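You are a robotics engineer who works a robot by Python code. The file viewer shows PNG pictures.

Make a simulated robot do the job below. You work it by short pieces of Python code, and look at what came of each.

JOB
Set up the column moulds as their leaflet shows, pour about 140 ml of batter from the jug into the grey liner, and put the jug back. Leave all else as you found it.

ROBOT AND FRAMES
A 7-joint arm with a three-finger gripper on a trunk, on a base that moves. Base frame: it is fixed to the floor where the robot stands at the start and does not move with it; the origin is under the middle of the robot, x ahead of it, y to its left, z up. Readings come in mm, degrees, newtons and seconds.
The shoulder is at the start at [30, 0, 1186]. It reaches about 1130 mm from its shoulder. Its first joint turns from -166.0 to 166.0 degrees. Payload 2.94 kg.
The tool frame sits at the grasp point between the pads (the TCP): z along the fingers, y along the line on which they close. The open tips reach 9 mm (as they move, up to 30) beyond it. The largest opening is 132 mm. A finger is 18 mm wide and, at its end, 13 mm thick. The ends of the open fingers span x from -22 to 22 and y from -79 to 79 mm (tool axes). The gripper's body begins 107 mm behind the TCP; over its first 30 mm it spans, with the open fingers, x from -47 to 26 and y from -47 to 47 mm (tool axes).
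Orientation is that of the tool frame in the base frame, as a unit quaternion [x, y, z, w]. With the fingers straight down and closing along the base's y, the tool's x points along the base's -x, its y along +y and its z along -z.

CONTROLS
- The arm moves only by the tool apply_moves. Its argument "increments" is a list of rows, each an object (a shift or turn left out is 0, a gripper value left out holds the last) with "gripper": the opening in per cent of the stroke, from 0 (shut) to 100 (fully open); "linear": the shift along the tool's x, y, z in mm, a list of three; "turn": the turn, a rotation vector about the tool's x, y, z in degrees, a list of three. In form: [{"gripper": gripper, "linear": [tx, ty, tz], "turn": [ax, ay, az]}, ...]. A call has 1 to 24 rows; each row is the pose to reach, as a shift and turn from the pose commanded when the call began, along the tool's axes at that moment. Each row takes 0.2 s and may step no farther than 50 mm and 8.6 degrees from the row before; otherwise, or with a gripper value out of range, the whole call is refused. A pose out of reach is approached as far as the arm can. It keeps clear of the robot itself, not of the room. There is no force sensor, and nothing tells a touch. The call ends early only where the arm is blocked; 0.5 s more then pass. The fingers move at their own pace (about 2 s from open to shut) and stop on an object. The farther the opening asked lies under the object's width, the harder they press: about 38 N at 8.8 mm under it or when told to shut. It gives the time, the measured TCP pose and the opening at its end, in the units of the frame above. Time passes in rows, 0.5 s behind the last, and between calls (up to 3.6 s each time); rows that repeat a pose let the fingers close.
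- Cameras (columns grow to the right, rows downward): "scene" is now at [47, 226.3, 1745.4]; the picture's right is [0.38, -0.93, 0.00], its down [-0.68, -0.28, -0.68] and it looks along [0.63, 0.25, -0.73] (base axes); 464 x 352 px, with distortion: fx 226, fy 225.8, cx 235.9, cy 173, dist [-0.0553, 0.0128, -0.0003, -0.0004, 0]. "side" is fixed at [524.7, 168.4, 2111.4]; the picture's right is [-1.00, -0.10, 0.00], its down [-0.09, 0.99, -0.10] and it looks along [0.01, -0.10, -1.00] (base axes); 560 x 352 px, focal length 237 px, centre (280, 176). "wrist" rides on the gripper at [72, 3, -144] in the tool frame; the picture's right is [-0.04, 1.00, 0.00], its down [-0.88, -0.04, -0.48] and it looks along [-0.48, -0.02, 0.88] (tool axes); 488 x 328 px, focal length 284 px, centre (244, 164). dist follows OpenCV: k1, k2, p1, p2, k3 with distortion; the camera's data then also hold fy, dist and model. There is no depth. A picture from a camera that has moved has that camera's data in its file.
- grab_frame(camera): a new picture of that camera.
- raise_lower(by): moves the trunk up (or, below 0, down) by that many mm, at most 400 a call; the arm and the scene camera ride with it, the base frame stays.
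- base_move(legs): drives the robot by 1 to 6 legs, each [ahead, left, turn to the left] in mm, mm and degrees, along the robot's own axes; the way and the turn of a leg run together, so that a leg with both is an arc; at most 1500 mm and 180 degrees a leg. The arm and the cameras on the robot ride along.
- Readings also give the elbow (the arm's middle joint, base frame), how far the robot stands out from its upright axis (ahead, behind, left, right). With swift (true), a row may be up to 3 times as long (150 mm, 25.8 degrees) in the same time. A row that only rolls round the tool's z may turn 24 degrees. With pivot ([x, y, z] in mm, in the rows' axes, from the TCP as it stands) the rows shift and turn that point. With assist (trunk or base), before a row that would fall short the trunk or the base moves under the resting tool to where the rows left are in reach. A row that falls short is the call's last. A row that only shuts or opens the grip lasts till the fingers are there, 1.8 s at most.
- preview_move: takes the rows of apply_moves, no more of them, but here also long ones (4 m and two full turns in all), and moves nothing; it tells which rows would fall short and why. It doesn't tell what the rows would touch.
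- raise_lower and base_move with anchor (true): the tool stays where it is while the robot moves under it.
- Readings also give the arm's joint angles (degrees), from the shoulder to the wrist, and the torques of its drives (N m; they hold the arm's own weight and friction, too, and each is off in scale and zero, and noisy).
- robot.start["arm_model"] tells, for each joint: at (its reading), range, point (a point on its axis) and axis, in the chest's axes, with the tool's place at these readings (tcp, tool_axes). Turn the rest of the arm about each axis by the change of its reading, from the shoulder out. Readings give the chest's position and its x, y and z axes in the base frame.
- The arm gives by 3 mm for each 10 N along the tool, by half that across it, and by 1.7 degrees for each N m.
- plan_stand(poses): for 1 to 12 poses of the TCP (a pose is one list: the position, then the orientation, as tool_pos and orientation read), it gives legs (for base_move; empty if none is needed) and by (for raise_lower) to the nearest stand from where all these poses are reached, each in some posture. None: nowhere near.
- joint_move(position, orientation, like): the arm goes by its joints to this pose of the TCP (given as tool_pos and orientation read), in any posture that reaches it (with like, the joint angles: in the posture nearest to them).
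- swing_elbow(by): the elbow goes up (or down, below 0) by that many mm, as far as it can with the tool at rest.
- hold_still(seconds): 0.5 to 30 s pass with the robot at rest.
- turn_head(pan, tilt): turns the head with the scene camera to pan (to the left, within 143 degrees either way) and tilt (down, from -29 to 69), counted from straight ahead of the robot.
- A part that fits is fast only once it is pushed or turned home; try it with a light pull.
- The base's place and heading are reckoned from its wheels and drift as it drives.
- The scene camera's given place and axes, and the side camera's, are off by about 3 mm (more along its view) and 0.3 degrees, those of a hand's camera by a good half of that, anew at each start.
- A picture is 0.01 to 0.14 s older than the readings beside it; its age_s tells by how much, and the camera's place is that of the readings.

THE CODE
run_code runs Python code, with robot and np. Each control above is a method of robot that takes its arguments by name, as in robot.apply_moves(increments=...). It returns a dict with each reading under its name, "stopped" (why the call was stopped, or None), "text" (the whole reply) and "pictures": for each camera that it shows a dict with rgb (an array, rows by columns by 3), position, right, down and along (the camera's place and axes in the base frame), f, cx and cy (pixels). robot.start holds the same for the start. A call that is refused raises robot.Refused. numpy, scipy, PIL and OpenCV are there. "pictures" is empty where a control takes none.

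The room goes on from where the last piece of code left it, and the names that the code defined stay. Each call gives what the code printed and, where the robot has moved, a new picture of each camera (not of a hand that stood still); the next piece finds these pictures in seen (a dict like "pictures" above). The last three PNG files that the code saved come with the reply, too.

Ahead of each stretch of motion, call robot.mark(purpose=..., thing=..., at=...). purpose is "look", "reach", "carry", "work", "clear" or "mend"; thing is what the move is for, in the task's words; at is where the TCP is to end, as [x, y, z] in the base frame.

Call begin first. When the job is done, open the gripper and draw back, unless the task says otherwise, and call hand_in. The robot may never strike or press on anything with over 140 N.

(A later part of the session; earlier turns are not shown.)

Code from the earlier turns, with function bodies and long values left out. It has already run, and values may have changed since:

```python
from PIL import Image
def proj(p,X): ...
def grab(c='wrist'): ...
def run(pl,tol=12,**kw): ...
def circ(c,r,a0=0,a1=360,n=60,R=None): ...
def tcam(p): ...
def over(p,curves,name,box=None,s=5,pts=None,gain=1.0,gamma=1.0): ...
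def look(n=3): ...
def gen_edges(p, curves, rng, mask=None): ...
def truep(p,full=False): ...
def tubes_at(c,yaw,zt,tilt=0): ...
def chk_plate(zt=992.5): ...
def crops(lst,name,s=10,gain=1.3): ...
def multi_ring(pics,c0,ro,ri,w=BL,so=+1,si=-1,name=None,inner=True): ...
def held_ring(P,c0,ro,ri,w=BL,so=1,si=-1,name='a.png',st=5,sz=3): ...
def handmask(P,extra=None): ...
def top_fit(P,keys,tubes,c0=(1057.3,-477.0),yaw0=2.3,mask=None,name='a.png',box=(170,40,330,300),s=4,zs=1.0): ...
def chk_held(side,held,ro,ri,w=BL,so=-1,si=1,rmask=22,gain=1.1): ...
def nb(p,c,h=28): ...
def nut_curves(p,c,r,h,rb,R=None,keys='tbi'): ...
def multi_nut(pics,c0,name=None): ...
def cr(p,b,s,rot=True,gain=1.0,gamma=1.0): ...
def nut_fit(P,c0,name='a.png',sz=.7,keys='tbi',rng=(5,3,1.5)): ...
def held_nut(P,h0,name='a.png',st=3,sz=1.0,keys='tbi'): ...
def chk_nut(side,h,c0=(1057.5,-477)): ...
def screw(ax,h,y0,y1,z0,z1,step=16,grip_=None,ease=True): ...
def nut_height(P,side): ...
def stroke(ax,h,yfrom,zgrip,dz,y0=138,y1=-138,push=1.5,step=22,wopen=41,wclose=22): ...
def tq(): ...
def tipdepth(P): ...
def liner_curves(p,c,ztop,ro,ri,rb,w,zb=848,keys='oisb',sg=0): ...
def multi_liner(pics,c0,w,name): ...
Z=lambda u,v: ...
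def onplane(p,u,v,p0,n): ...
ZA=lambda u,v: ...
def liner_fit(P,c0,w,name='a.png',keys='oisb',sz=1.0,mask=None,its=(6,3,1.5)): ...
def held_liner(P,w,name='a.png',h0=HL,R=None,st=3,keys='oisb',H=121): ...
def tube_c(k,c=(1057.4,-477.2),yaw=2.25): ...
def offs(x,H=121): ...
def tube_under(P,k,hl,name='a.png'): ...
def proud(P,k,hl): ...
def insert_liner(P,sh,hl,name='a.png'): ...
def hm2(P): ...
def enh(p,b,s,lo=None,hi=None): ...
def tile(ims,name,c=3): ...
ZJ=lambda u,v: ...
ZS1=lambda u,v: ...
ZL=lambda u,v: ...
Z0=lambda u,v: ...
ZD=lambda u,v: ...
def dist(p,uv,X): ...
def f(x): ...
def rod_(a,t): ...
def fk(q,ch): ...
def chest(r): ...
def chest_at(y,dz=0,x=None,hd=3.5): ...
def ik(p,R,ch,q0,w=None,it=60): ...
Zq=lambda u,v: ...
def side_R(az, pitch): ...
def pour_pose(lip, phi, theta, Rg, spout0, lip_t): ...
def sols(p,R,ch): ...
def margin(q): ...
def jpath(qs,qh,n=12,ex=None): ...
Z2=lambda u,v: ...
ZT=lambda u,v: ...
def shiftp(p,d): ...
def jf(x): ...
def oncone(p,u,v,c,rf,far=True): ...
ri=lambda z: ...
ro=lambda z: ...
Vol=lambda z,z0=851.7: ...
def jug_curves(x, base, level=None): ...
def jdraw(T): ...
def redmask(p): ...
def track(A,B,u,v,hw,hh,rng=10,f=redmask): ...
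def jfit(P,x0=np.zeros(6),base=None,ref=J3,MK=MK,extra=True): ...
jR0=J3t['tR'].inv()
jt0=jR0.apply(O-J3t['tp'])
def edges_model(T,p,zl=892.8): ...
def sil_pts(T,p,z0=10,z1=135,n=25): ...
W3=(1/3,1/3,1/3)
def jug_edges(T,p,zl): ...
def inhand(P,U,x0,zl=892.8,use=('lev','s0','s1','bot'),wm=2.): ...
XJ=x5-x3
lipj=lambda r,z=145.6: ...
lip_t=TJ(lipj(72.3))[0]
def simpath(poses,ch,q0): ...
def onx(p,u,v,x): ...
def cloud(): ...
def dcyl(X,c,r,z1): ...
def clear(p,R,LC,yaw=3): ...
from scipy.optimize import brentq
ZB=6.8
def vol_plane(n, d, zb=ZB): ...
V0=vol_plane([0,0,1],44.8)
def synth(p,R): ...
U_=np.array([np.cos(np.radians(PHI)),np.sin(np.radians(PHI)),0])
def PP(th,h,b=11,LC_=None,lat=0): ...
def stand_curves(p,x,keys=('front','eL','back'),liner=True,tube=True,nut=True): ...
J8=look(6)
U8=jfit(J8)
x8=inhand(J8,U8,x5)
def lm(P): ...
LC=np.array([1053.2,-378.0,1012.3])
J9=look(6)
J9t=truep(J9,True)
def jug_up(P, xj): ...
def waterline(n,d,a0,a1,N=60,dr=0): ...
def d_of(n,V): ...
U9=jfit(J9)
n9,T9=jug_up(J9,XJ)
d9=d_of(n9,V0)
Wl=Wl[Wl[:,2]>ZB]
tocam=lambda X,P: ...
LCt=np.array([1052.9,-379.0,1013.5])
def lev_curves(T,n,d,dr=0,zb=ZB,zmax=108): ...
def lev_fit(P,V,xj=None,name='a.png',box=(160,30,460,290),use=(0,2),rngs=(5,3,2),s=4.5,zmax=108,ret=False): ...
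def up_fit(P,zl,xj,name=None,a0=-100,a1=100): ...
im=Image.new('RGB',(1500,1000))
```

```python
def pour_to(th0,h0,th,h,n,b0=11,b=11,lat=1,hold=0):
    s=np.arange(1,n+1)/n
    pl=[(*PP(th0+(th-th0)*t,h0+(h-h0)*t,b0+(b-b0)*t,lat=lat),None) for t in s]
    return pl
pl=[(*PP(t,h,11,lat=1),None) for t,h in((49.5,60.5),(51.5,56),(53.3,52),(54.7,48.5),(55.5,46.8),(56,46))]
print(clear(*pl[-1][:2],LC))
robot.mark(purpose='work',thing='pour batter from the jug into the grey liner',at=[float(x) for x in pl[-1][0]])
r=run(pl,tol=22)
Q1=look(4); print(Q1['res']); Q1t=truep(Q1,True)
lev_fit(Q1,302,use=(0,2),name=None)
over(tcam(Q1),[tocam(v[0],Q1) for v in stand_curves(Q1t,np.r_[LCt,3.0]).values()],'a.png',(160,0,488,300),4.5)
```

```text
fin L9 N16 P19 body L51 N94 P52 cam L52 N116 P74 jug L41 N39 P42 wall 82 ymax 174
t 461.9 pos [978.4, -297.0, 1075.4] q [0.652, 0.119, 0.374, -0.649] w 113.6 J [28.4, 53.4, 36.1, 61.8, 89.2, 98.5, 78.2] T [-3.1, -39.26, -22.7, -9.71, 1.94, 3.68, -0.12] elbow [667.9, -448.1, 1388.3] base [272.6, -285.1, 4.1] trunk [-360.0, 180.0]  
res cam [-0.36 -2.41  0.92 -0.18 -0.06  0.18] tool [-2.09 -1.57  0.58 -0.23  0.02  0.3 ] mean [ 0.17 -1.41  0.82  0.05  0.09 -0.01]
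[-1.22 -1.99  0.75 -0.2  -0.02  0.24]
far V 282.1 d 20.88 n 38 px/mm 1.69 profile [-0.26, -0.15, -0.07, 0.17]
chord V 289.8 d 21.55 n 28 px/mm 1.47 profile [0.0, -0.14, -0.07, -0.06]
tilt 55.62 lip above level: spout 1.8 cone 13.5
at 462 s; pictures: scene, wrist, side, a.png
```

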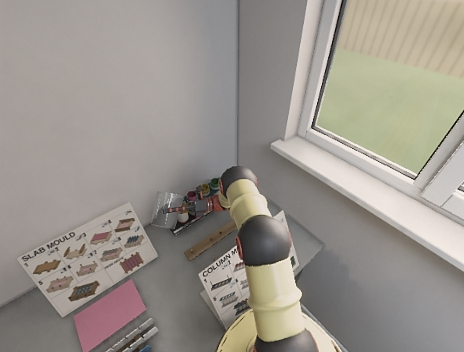

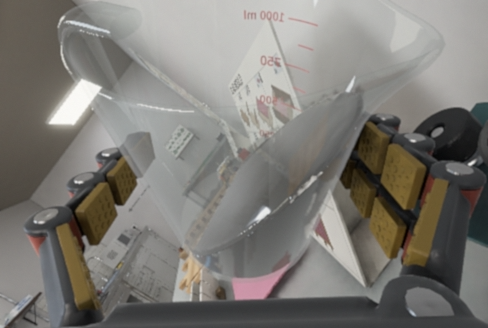

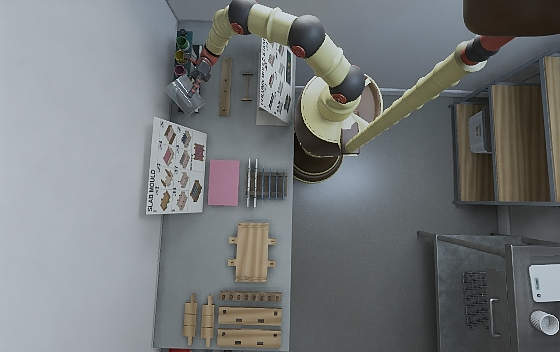

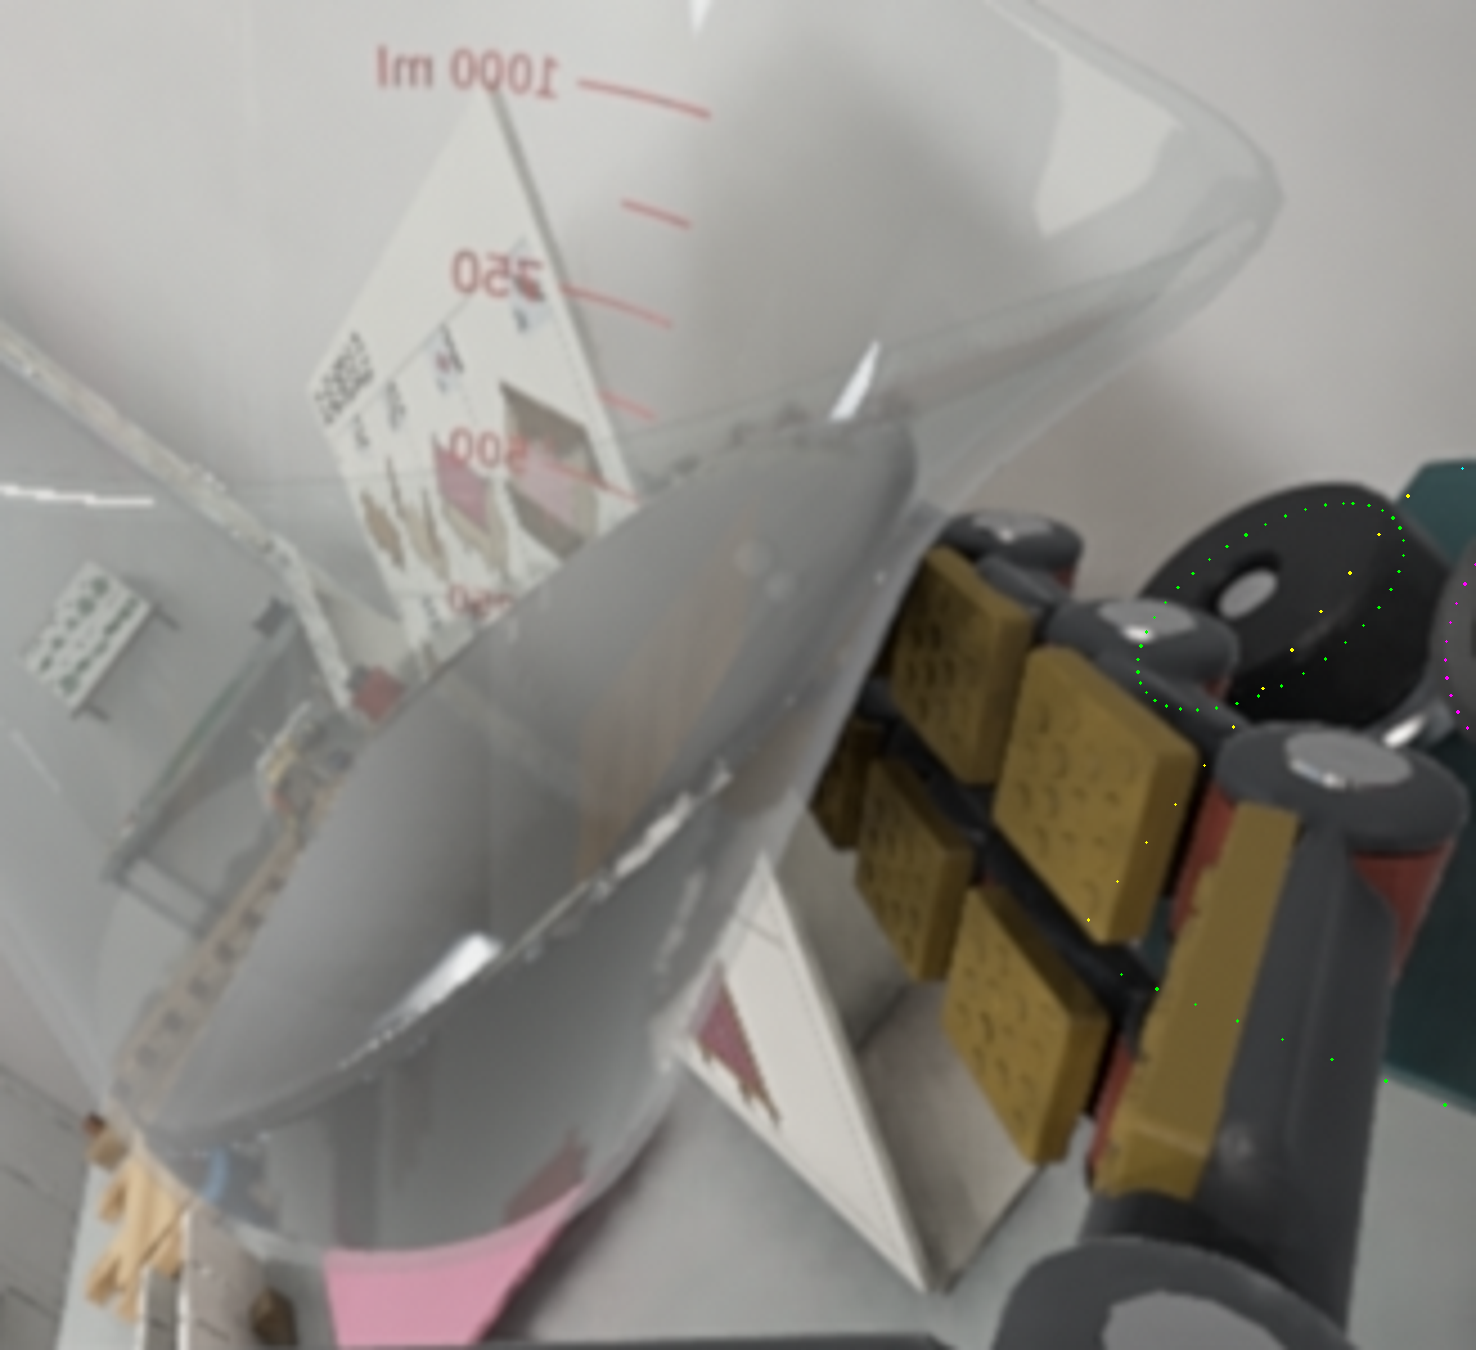

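```python
import time
Q2=look(4); print(Q2['res'],Q2.keys()); 
r=robot.grab_frame(camera='wrist'); print(r['text'][:300])
lev_fit(Q2,290,use=(0,2),name=None)
n,T=jug_up(Q2,XJ); Wl=waterline(n,d_of(n,290),-180,180,150); Wl=Wl[Wl[:,2]>ZB]
over(tcam(Q2),[T(Wl)],'a.png',(160,0,488,300),4.5)
```

```text
res cam [-0.29 -2.41  0.91 -0.18 -0.06  0.19] tool [-2.09 -1.57  0.58 -0.23  0.02  0.3 ] mean [ 0.09 -1.59  0.93 -0.    0.09  0.02]
[-1.19 -1.99  0.74 -0.2  -0.02  0.25] dict_keys(['position', 'right', 'down', 'along', 'f', 'cx', 'cy', 'age_s', 'rgb', 'tp', 'tR', 'raw', 'res'])
taken
far V 284.3 d 21.07 n 38 px/mm 1.66 profile [-0.14, -0.04, 0.0, 0.68]
chord V 290.8 d 21.63 n 28 px/mm 1.46 profile [0.0, -0.21, -0.13, 0.19]
tilt 55.61 lip above level: spout 1.8 cone 13.4
at 463 s; pictures: a.png
```

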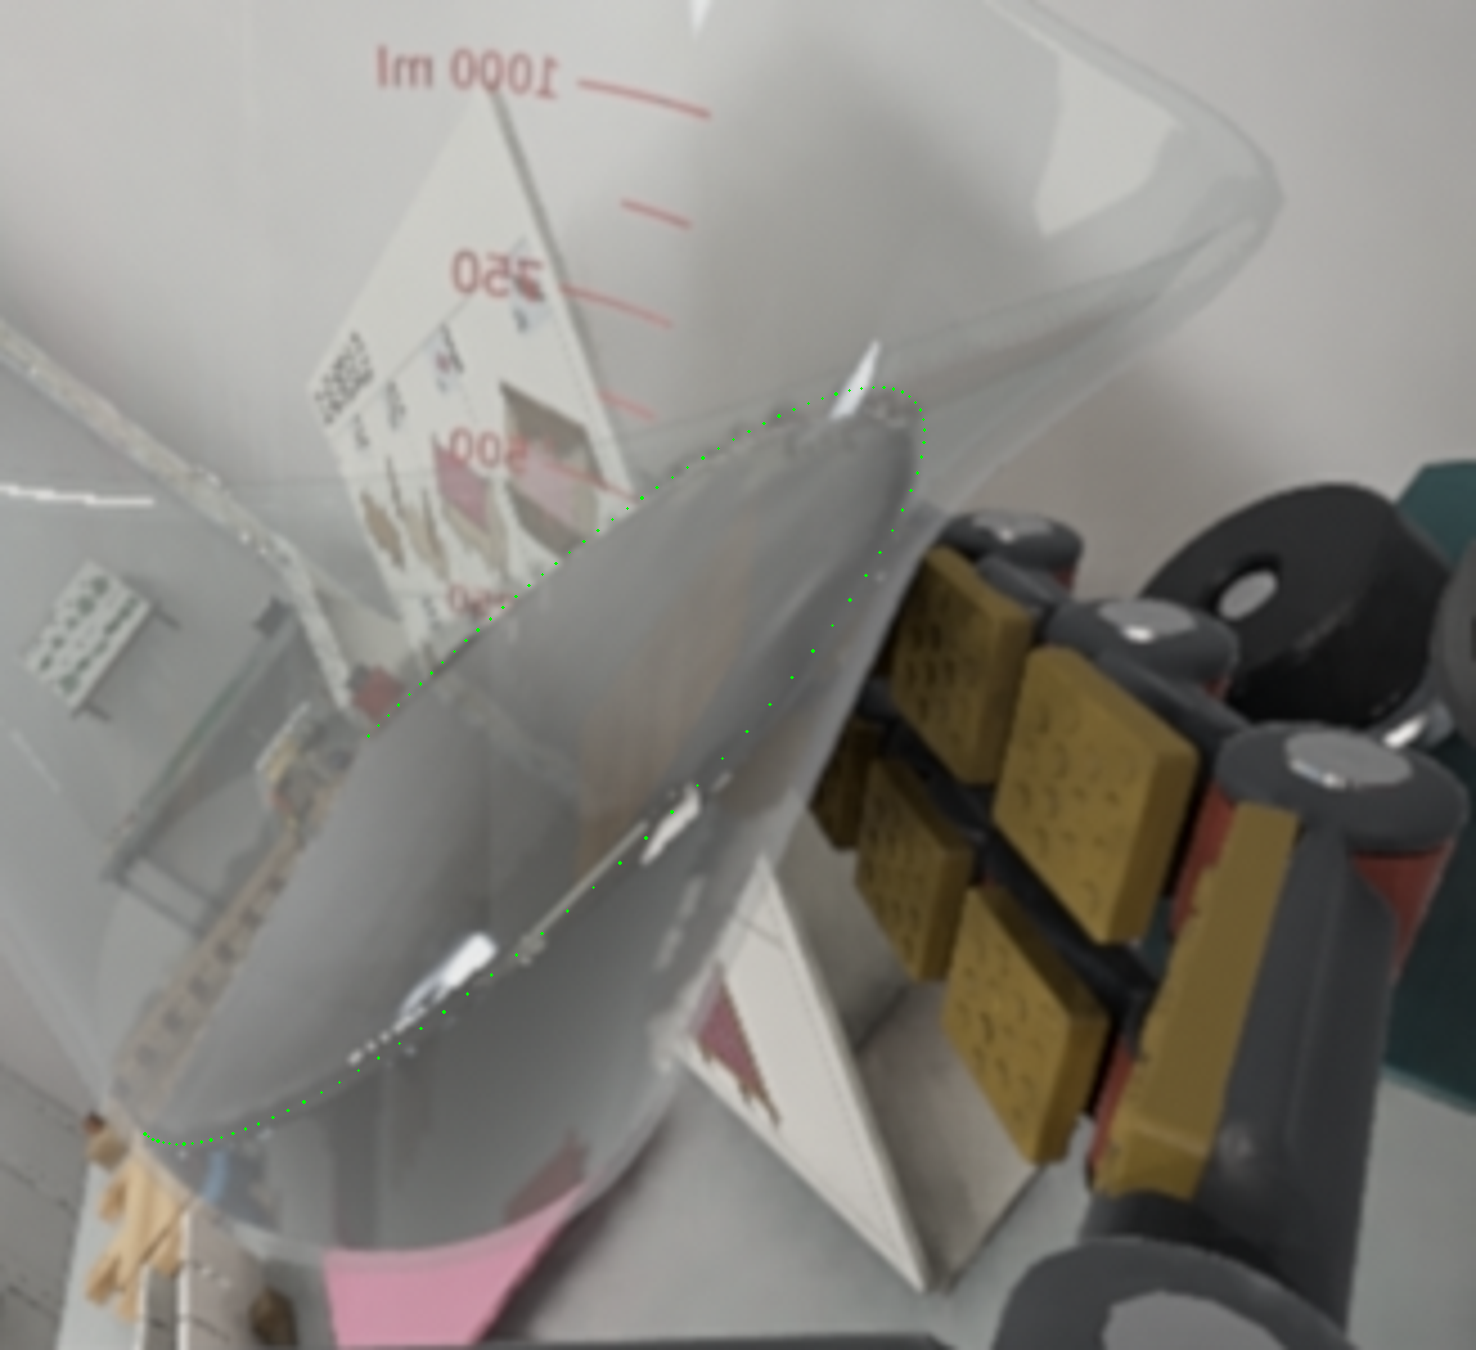

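```python
for b in(4,6,8):
    for th in(58,60,62,64,67,70):
        print(b,th,[(h,clear(*PP(th,h,b,lat=1),LC).split(' body')[0]) for h in(34,38,42,46)])
lipw=lambda P:truep(P,True)['tp']+truep(P,True)['tR'].apply(lip_t)
def liprel(P):
    v=lipw(P)-LCt; return np.array([v@U_,v@[U_[1],-U_[0],0],v[2]]).round(1)
print(liprel(Q2))
over(tcam(Q2),[tocam(circ(LCt,25.5,0,359,120),Q2),tocam(circ(LCt+[0,0,-22],29.7,0,359,120),Q2),tocam(circ(LCt+[-3.1,58.9,-9.5],15,0,359,60),Q2)],'a.png',(400,60,488,180),10,gain=1.5)
```

```text
4 58 [(34, ' fin L0 N7 P10'), (38, ' fin L1 N10 P13'), (42, ' fin L4 N13 P16'), (46, ' fin L7 N15 P20')]
4 60 [(34, ' fin L0 N9 P12'), (38, ' fin L2 N11 P15'), (42, ' fin L5 N15 P19'), (46, ' fin L8 N18 P22')]
4 62 [(34, ' fin L0 N10 P15'), (38, ' fin L3 N13 P18'), (42, ' fin L6 N17 P21'), (46, ' fin L10 N20 P24')]
4 64 [(34, ' fin L1 N12 P17'), (38, ' fin L4 N15 P20'), (42, ' fin L7 N19 P23'), (46, ' fin L10 N22 P26')]
4 67 [(34, ' fin L3 N15 P20'), (38, ' fin L5 N19 P23'), (42, ' fin L9 N22 P26'), (46, ' fin L12 N25 P30')]
4 70 [(34, ' fin L4 N18 P22'), (38, ' fin L7 N22 P26'), (42, ' fin L10 N25 P29'), (46, ' fin L13 N29 P33')]
6 58 [(34, ' fin L0 N8 P10'), (38, ' fin L2 N10 P14'), (42, ' fin L5 N13 P17'), (46, ' fin L8 N16 P20')]
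6 60 [(34, ' fin L1 N9 P12'), (38, ' fin L3 N12 P16'), (42, ' fin L6 N15 P19'), (46, ' fin L9 N18 P23')]
6 62 [(34, ' fin L2 N11 P15'), (38, ' fin L4 N14 P18'), (42, ' fin L7 N17 P22'), (46, ' fin L10 N20 P25')]
6 64 [(34, ' fin L3 N13 P18'), (38, ' fin L5 N16 P21'), (42, ' fin L8 N19 P24'), (46, ' fin L11 N23 P27')]
6 67 [(34, ' fin L4 N16 P20'), (38, ' fin L6 N19 P24'), (42, ' fin L9 N23 P27'), (46, ' fin L13 N26 P30')]
6 70 [(34, ' fin L6 N19 P23'), (38, ' fin L8 N22 P26'), (42, ' fin L11 N26 P30'), (46, ' fin L14 N29 P33')]
8 58 [(34, ' fin L1 N8 P10'), (38, ' fin L3 N11 P14'), (42, ' fin L6 N14 P18'), (46, ' fin L9 N17 P21')]
8 60 [(34, ' fin L2 N10 P13'), (38, ' fin L4 N13 P17'), (42, ' fin L7 N16 P20'), (46, ' fin L10 N19 P23')]
8 62 [(34, ' fin L3 N12 P16'), (38, ' fin L5 N15 P19'), (42, ' fin L8 N18 P22'), (46, ' fin L11 N21 P26')]
8 64 [(34, ' fin L4 N14 P18'), (38, ' fin L6 N17 P21'), (42, ' fin L9 N20 P25'), (46, ' fin L12 N24 P28')]
8 67 [(34, ' fin L6 N17 P21'), (38, ' fin L8 N20 P24'), (42, ' fin L10 N23 P28'), (46, ' fin L13 N27 P31')]
8 70 [(34, ' fin L7 N20 P24'), (38, ' fin L9 N23 P27'), (42, ' fin L12 N26 P30'), (46, ' fin L15 N30 P34')]
[-10.8   1.9  45.8]
at 463 s; pictures: a.png
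```

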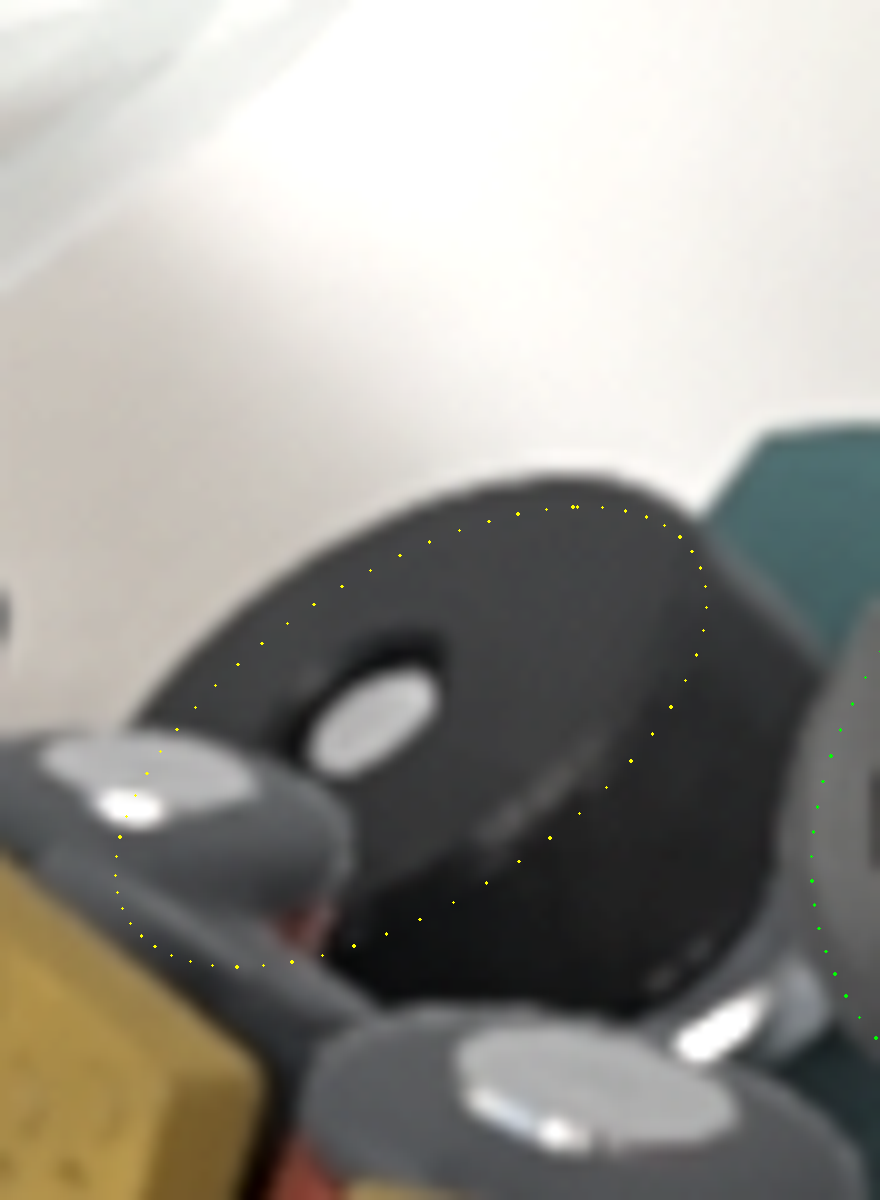

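```python
CUR=dict(th=56,h=46,b=11,lat=1)
def tilt_to(n,**kw):
    a=dict(CUR); z={**a,**kw}; pl=[]
    for t in np.arange(1,n+1)/n:
        v={k:a[k]+(z[k]-a[k])*t for k in a}; pl.append((*PP(v['th'],v['h'],v['b'],lat=v['lat']),None))
    robot.mark(purpose='work',thing='pour batter from the jug into the grey liner',at=[float(x) for x in pl[-1][0]])
    r=run(pl,tol=22); CUR.update(z); return r
def snap():
    p=grab('wrist'); return p
def strip(ps,box=(300,0,488,200),s=4,cols=3,name='b.png'):
    w,h=(box[2]-box[0])*s,(box[3]-box[1])*s; im=Image.new('RGB',(w*cols,h*int(np.ceil(len(ps)/cols))))
    for i,p in enumerate(ps): im.paste(Image.fromarray(p['rgb']).crop(box).resize((w,h),Image.BICUBIC),(w*(i%cols),h*(i//cols)))
    im.save(name)
r=tilt_to(4,th=58.5,h=45,b=7)
Q3=look(3); print(Q3['res'],liprel(Q3))
lev_fit(Q3,290,use=(0,2),name=None)
n,T=jug_up(Q3,XJ); Wl=waterline(n,d_of(n,290),-180,180,150); Wl=Wl[Wl[:,2]>ZB]
over(tcam(Q3),[T(Wl)],'a.png',(160,0,488,300),4.5)
```

```text
t 463.7 pos [983.3, -299.7, 1078.9] q [-0.646, -0.103, -0.369, 0.661] w 113.6 J [28.5, 54.2, 35.4, 61.4, 90.2, 99.4, 80.8] T [-3.2, -39.13, -22.69, -9.97, 1.94, 3.43, -0.09] elbow [666.9, -448.0, 1386.9] base [272.6, -285.1, 4.1] trunk [-360.0, 180.0]  
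res cam [ 0.57 -2.54  1.31 -0.17 -0.07 -0.02] tool [-0.28 -0.58  0.77 -0.18 -0.13  0.08] mean [ 0.21 -1.52  1.1  -0.06  0.06  0.05]
[ 0.14 -1.56  1.04 -0.18 -0.1   0.03] [-6.2  1.  45.2]
far V 287.6 d 18.90 n 31 px/mm 1.62 profile [-0.34, 0.0, -0.07, 0.17]
chord V 287.4 d 18.88 n 27 px/mm 1.43 profile [-0.07, -0.21, 0.21, -0.61]
tilt 58.09 lip above level: spout -2.4 cone 9.5
at 464 s; pictures: scene, wrist, side, a.png
```

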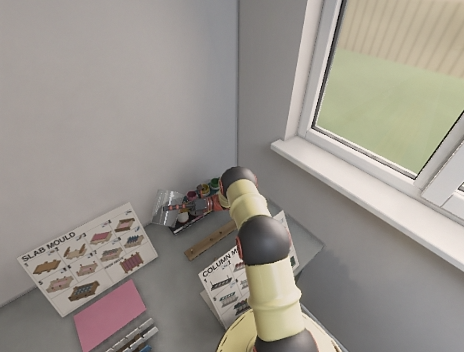

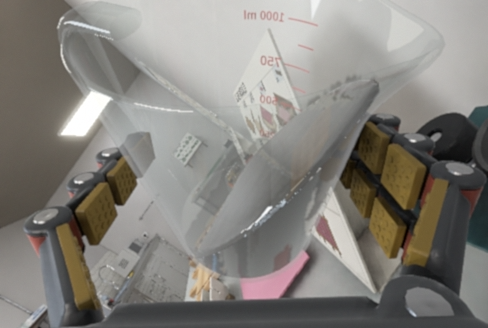

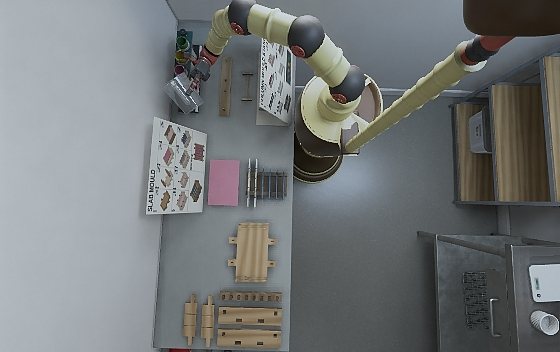

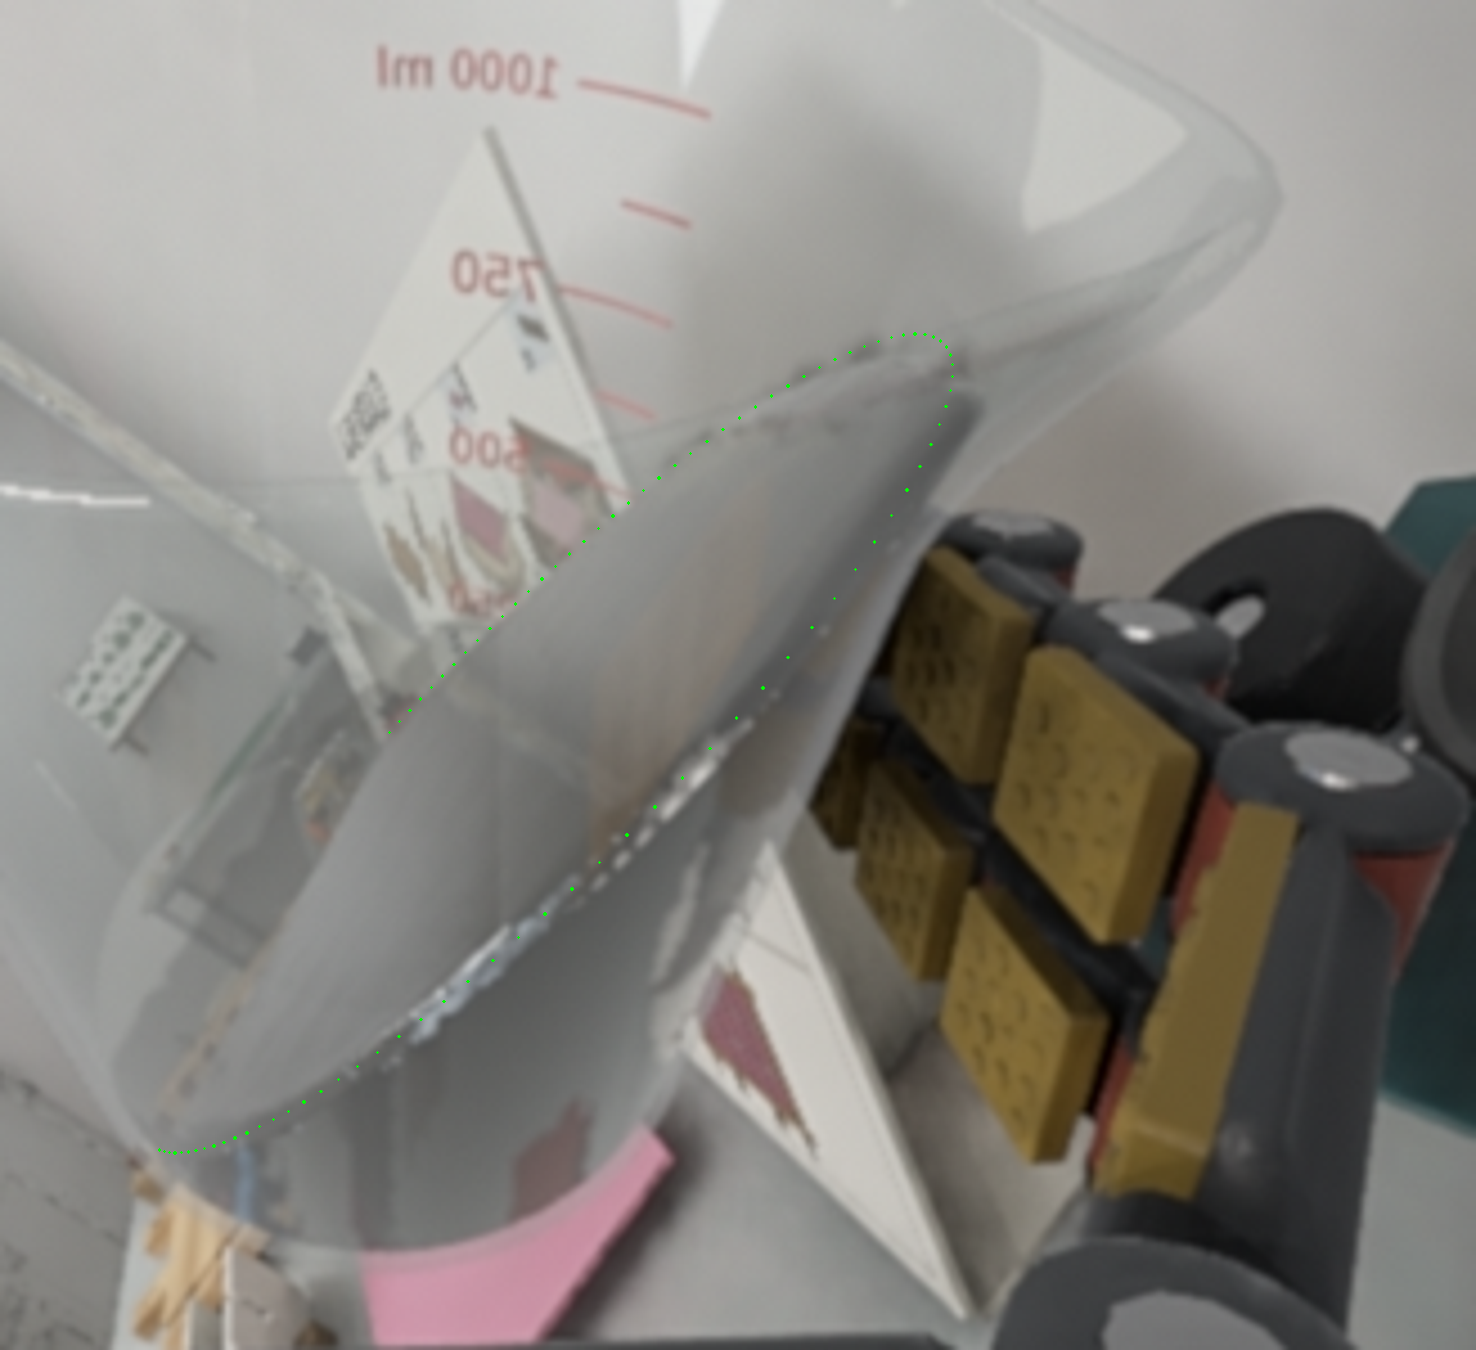

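```python
r=tilt_to(4,th=60.5,h=43.5,b=7)
ps=[snap() for i in range(5)]
Q4=look(1); ps.append(Q4); print(Q4['res'],liprel(Q4))
lev_fit(Q4,288,use=(0,2),name=None)
strip(ps,(330,0,488,170),3)
n,T=jug_up(Q4,XJ); Wl=waterline(n,d_of(n,288),-180,180,150); Wl=Wl[Wl[:,2]>ZB]
over(tcam(Q4),[T(Wl)],'a.png',(160,0,488,300),4)
```

```text
t 465.2 pos [983.1, -301.4, 1079.2] q [-0.642, -0.09, -0.362, 0.67] w 113.6 J [28.5, 54.5, 35.2, 61.6, 90.9, 100.1, 82.2] T [-3.97, -38.87, -22.42, -9.71, 1.86, 3.46, -0.08] elbow [668.6, -449.7, 1384.5] base [272.6, -285.1, 4.1] trunk [-360.0, 180.0]  
res cam [-0.1  -2.26  1.27 -0.2   0.02 -0.04] tool [-0.99 -1.68 -0.84 -0.28  0.02  0.08] mean [ 0.17 -1.63  0.97 -0.11  0.06  0.05]
[-0.55 -1.97  0.21 -0.24  0.02  0.02] [-6.3  1.9 42.8]
far V 287.5 d 16.73 n 28 px/mm 1.56 profile [-0.63, 0.18, -0.08, 0.08]
chord V 288.9 d 16.85 n 28 px/mm 1.41 profile [-0.08, 0.0, -0.07, 0.19]
tilt 60.12 lip above level: spout -6.1 cone 6.0
at 466 s; pictures: scene, wrist, side, b.png, a.png
```

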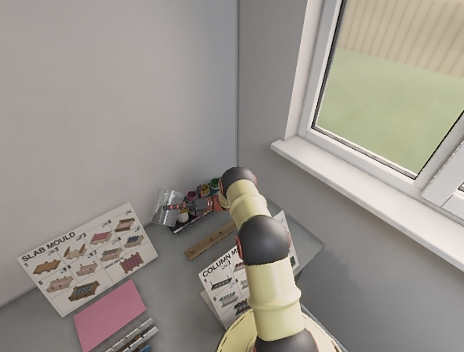

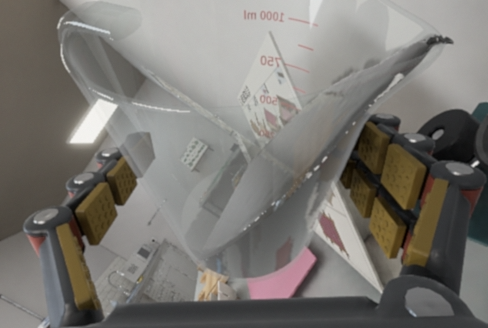

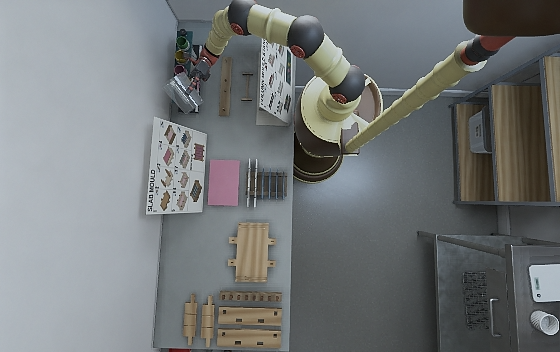

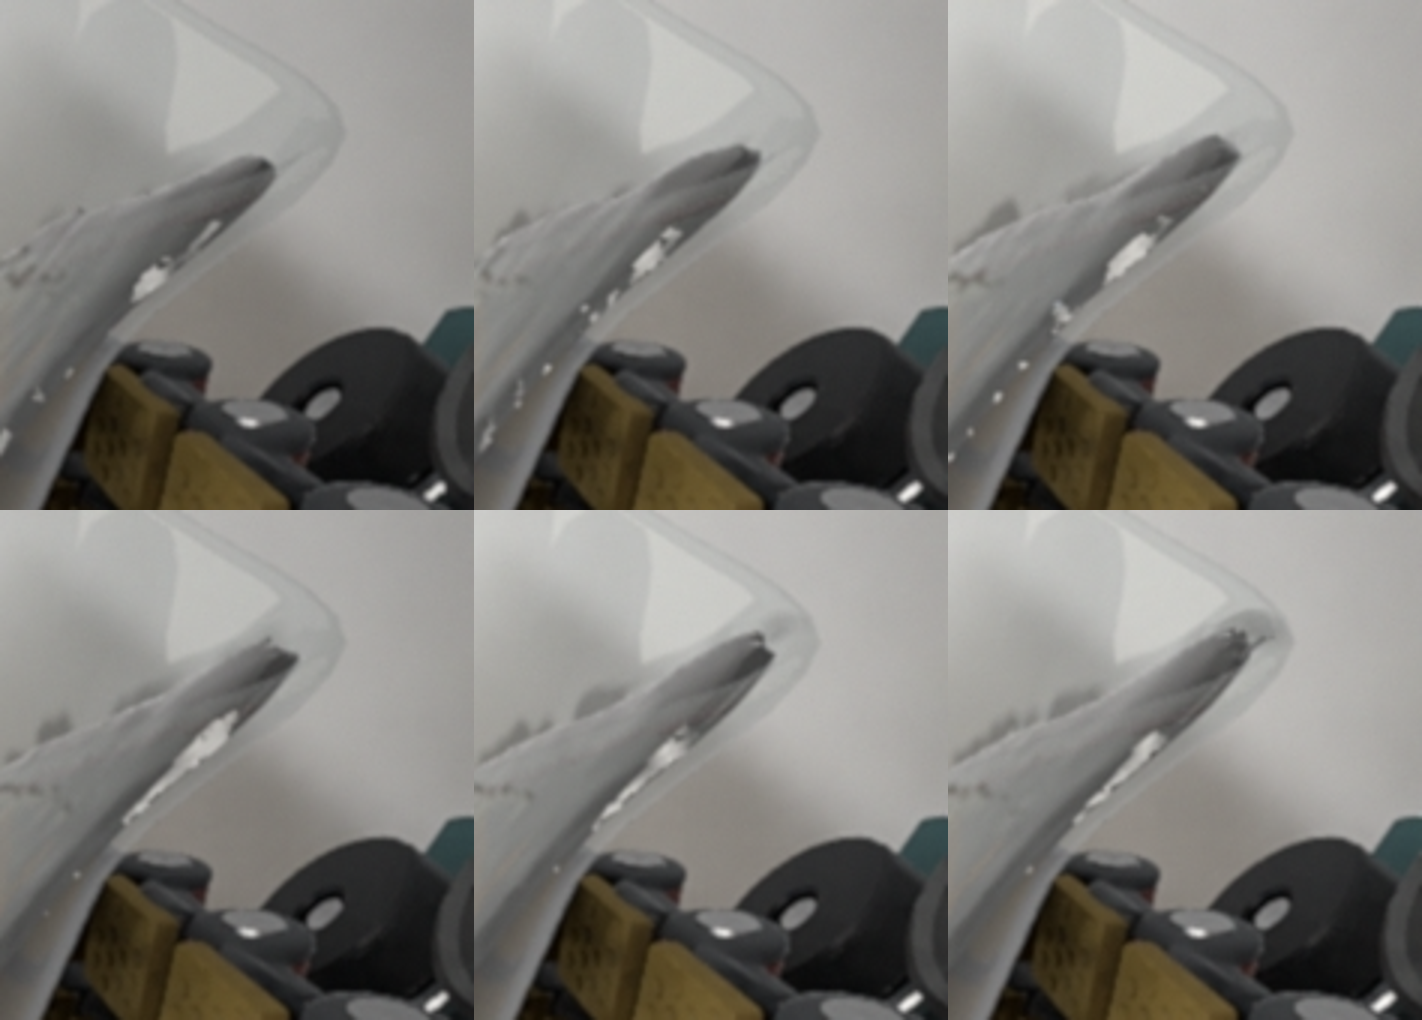

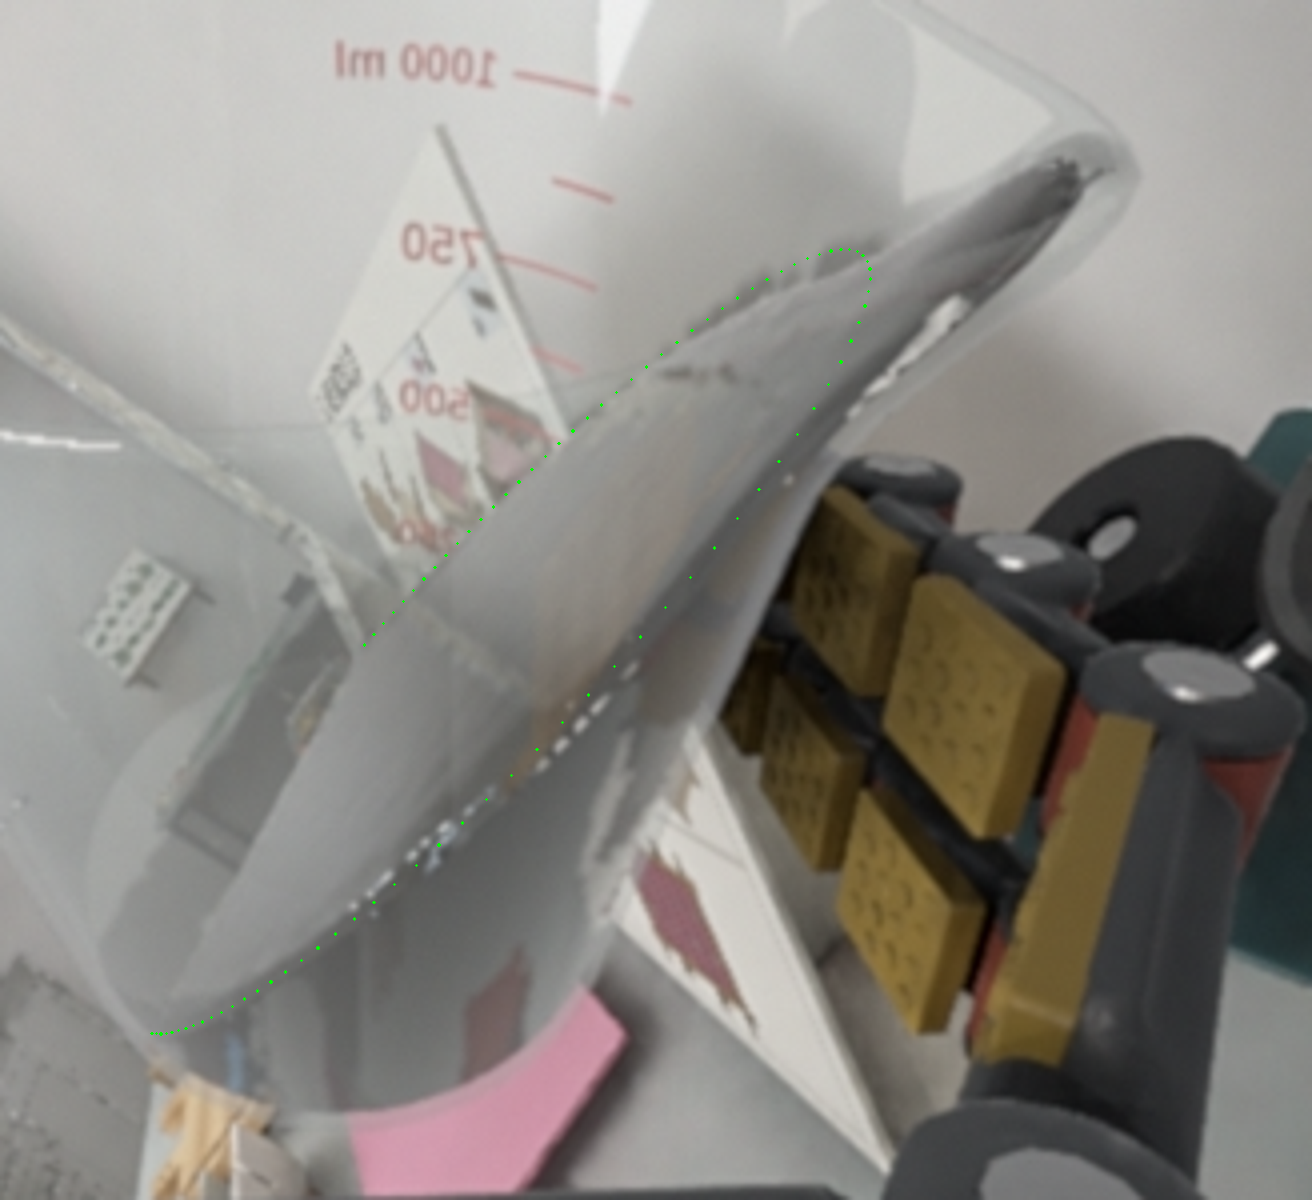

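```python
ps=[snap() for i in range(5)]
Q5=look(1); ps.append(Q5); print(Q5['res'],liprel(Q5))
lev_fit(Q5,288,use=(0,2),name=None)
strip(ps,(330,0,488,170),3)
L=lipw(Q5); z=np.linspace(0,45,46)
def traj(v): return np.array([L+U_*v*np.sqrt(2*q/9810)-[0,0,q] for q in z])
over(tcam(Q5),[tocam(traj(v),Q5) for v in(0,100,200)]+[tocam(circ(LCt+[0,0,1.5],22.5,0,359,120),Q5)],'a.png',(380,0,488,150),7)
```

```text
res cam [-0.1  -2.36  1.27 -0.2   0.02 -0.04] tool [-0.99 -1.68 -0.84 -0.28  0.02  0.08] mean [-0.11 -1.64  0.84 -0.12  0.04  0.04]
[-0.55 -2.02  0.21 -0.24  0.02  0.02] [-6.3  1.9 42.8]
far V 288.6 d 16.82 n 27 px/mm 1.56 profile [-0.48, 0.84, -0.08, 0.12]
chord V 288.0 d 16.78 n 29 px/mm 1.42 profile [-0.04, 0.07, 0.0, 0.06]
tilt 60.12 lip above level: spout -6.1 cone 6.1
at 466 s; pictures: b.png, a.png
```

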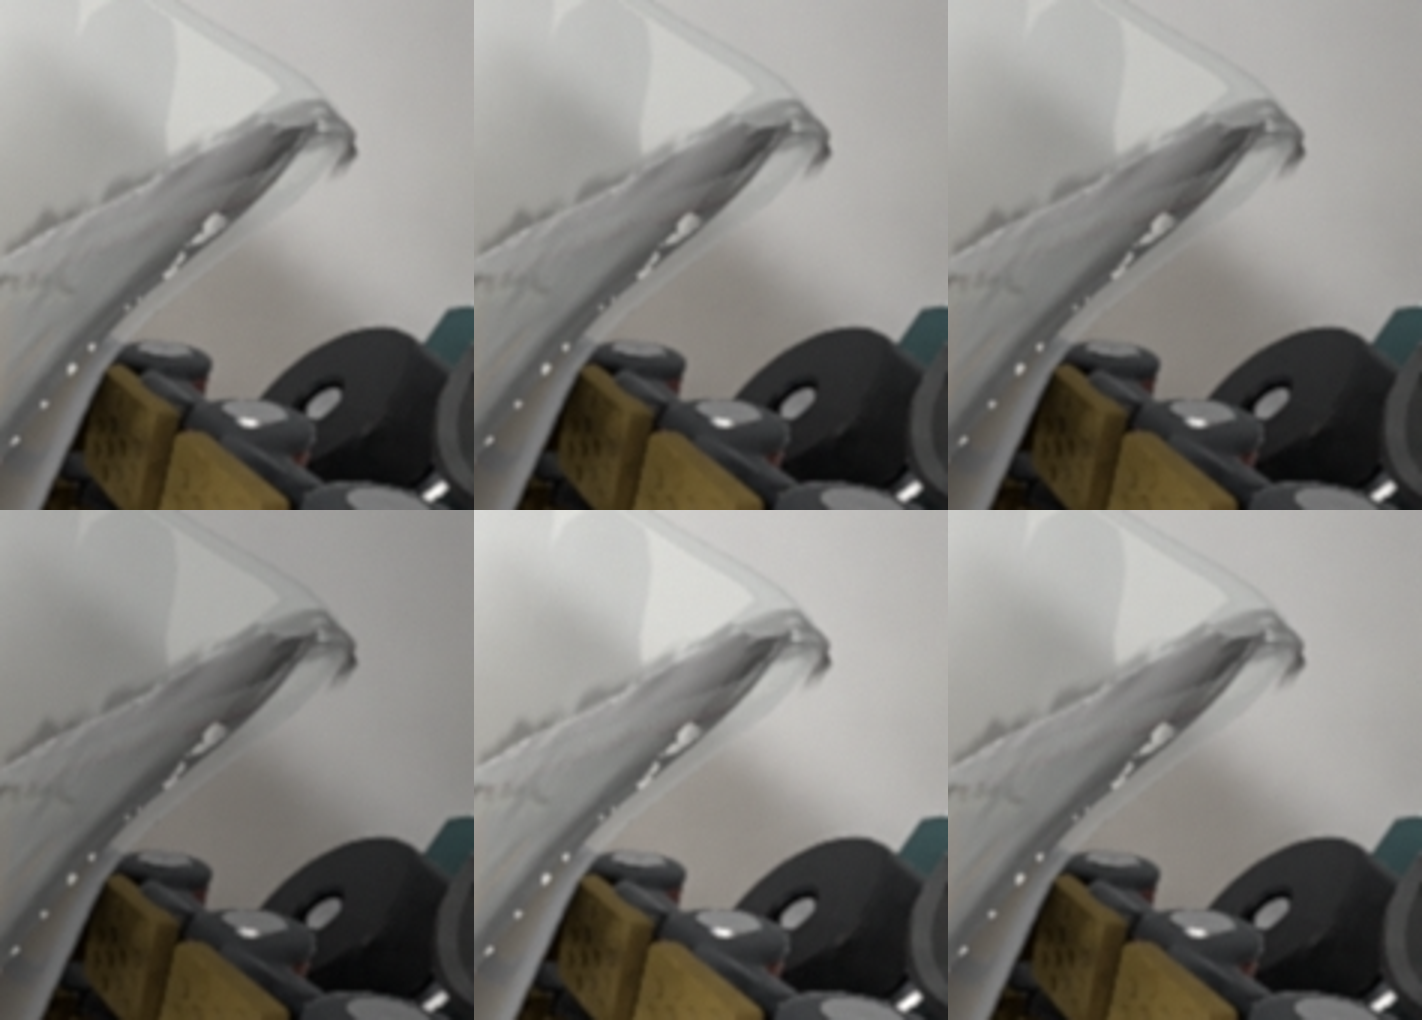

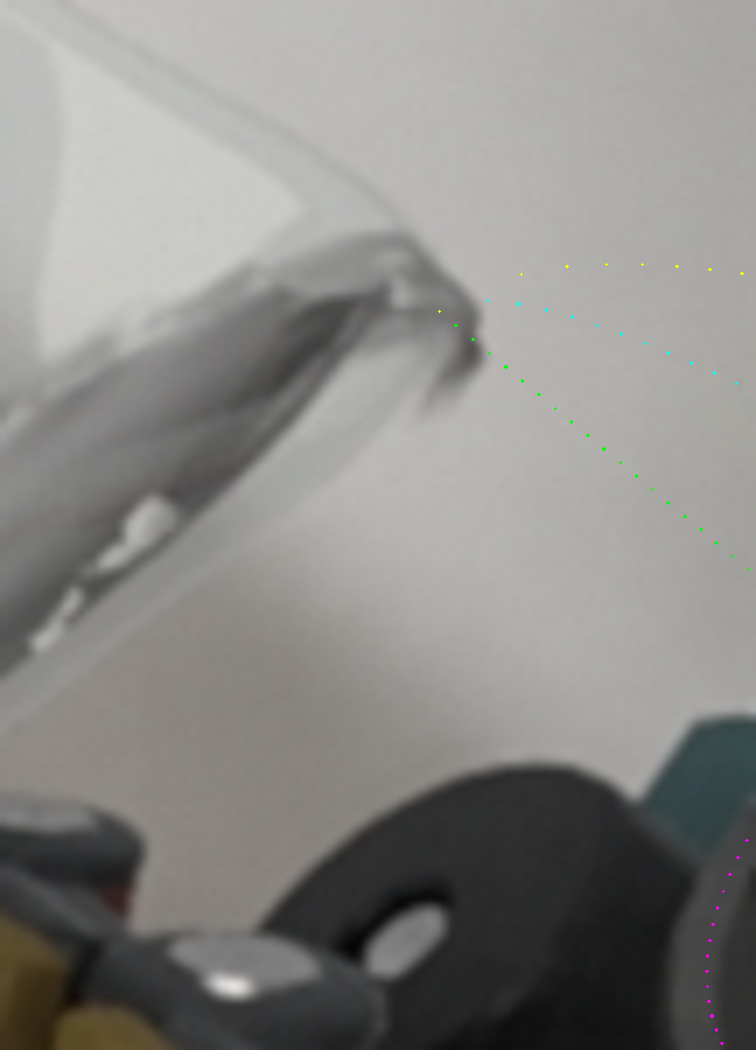

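```python
r=tilt_to(3,th=63.5,h=42.5,b=5)
ps=[snap() for i in range(5)]
Q6=look(1); ps.append(Q6); print(Q6['res'],liprel(Q6))
lev_fit(Q6,280,use=(0,2),name=None)
strip(ps,(330,0,488,170),3)
L=lipw(Q6)
over(tcam(Q6),[tocam(traj(v),Q6) for v in(0,100,200)]+[tocam(circ(LCt+[0,0,1.5],22.5,0,359,120),Q6)],'a.png',(380,0,488,150),7)
```

```text
t 466.9 pos [985.6, -302.7, 1083.5] q [-0.632, -0.073, -0.354, 0.686] w 113.6 J [28.4, 55.4, 34.7, 61.3, 92.1, 101.5, 84.9] T [-2.29, -40.32, -23.61, -10.43, 1.78, 3.51, 0.06] elbow [671.8, -451.9, 1381.1] base [272.6, -285.1, 4.1] trunk [-360.0, 180.0]  
res cam [ 1.35 -1.42  1.9   0.01 -0.31  0.18] tool [-0.68 -0.38 -0.6  -0.   -0.27  0.21] mean [-0.41 -1.62  0.75 -0.12 -0.01  0.1 ]
[ 0.34 -0.9   0.65  0.   -0.29  0.19] [-4.6  0.  42.3]
far V 276.2 d 12.44 n 27 px/mm 1.59 profile [-0.41, 0.19, 0.07, 0.58]
chord V 281.8 d 12.88 n 29 px/mm 1.39 profile [0.0, -0.08, 0.0, 0.2]
tilt 63.10 lip above level: spout -10.6 cone 1.8
at 467 s; pictures: scene, wrist, side, b.png, a.png
```

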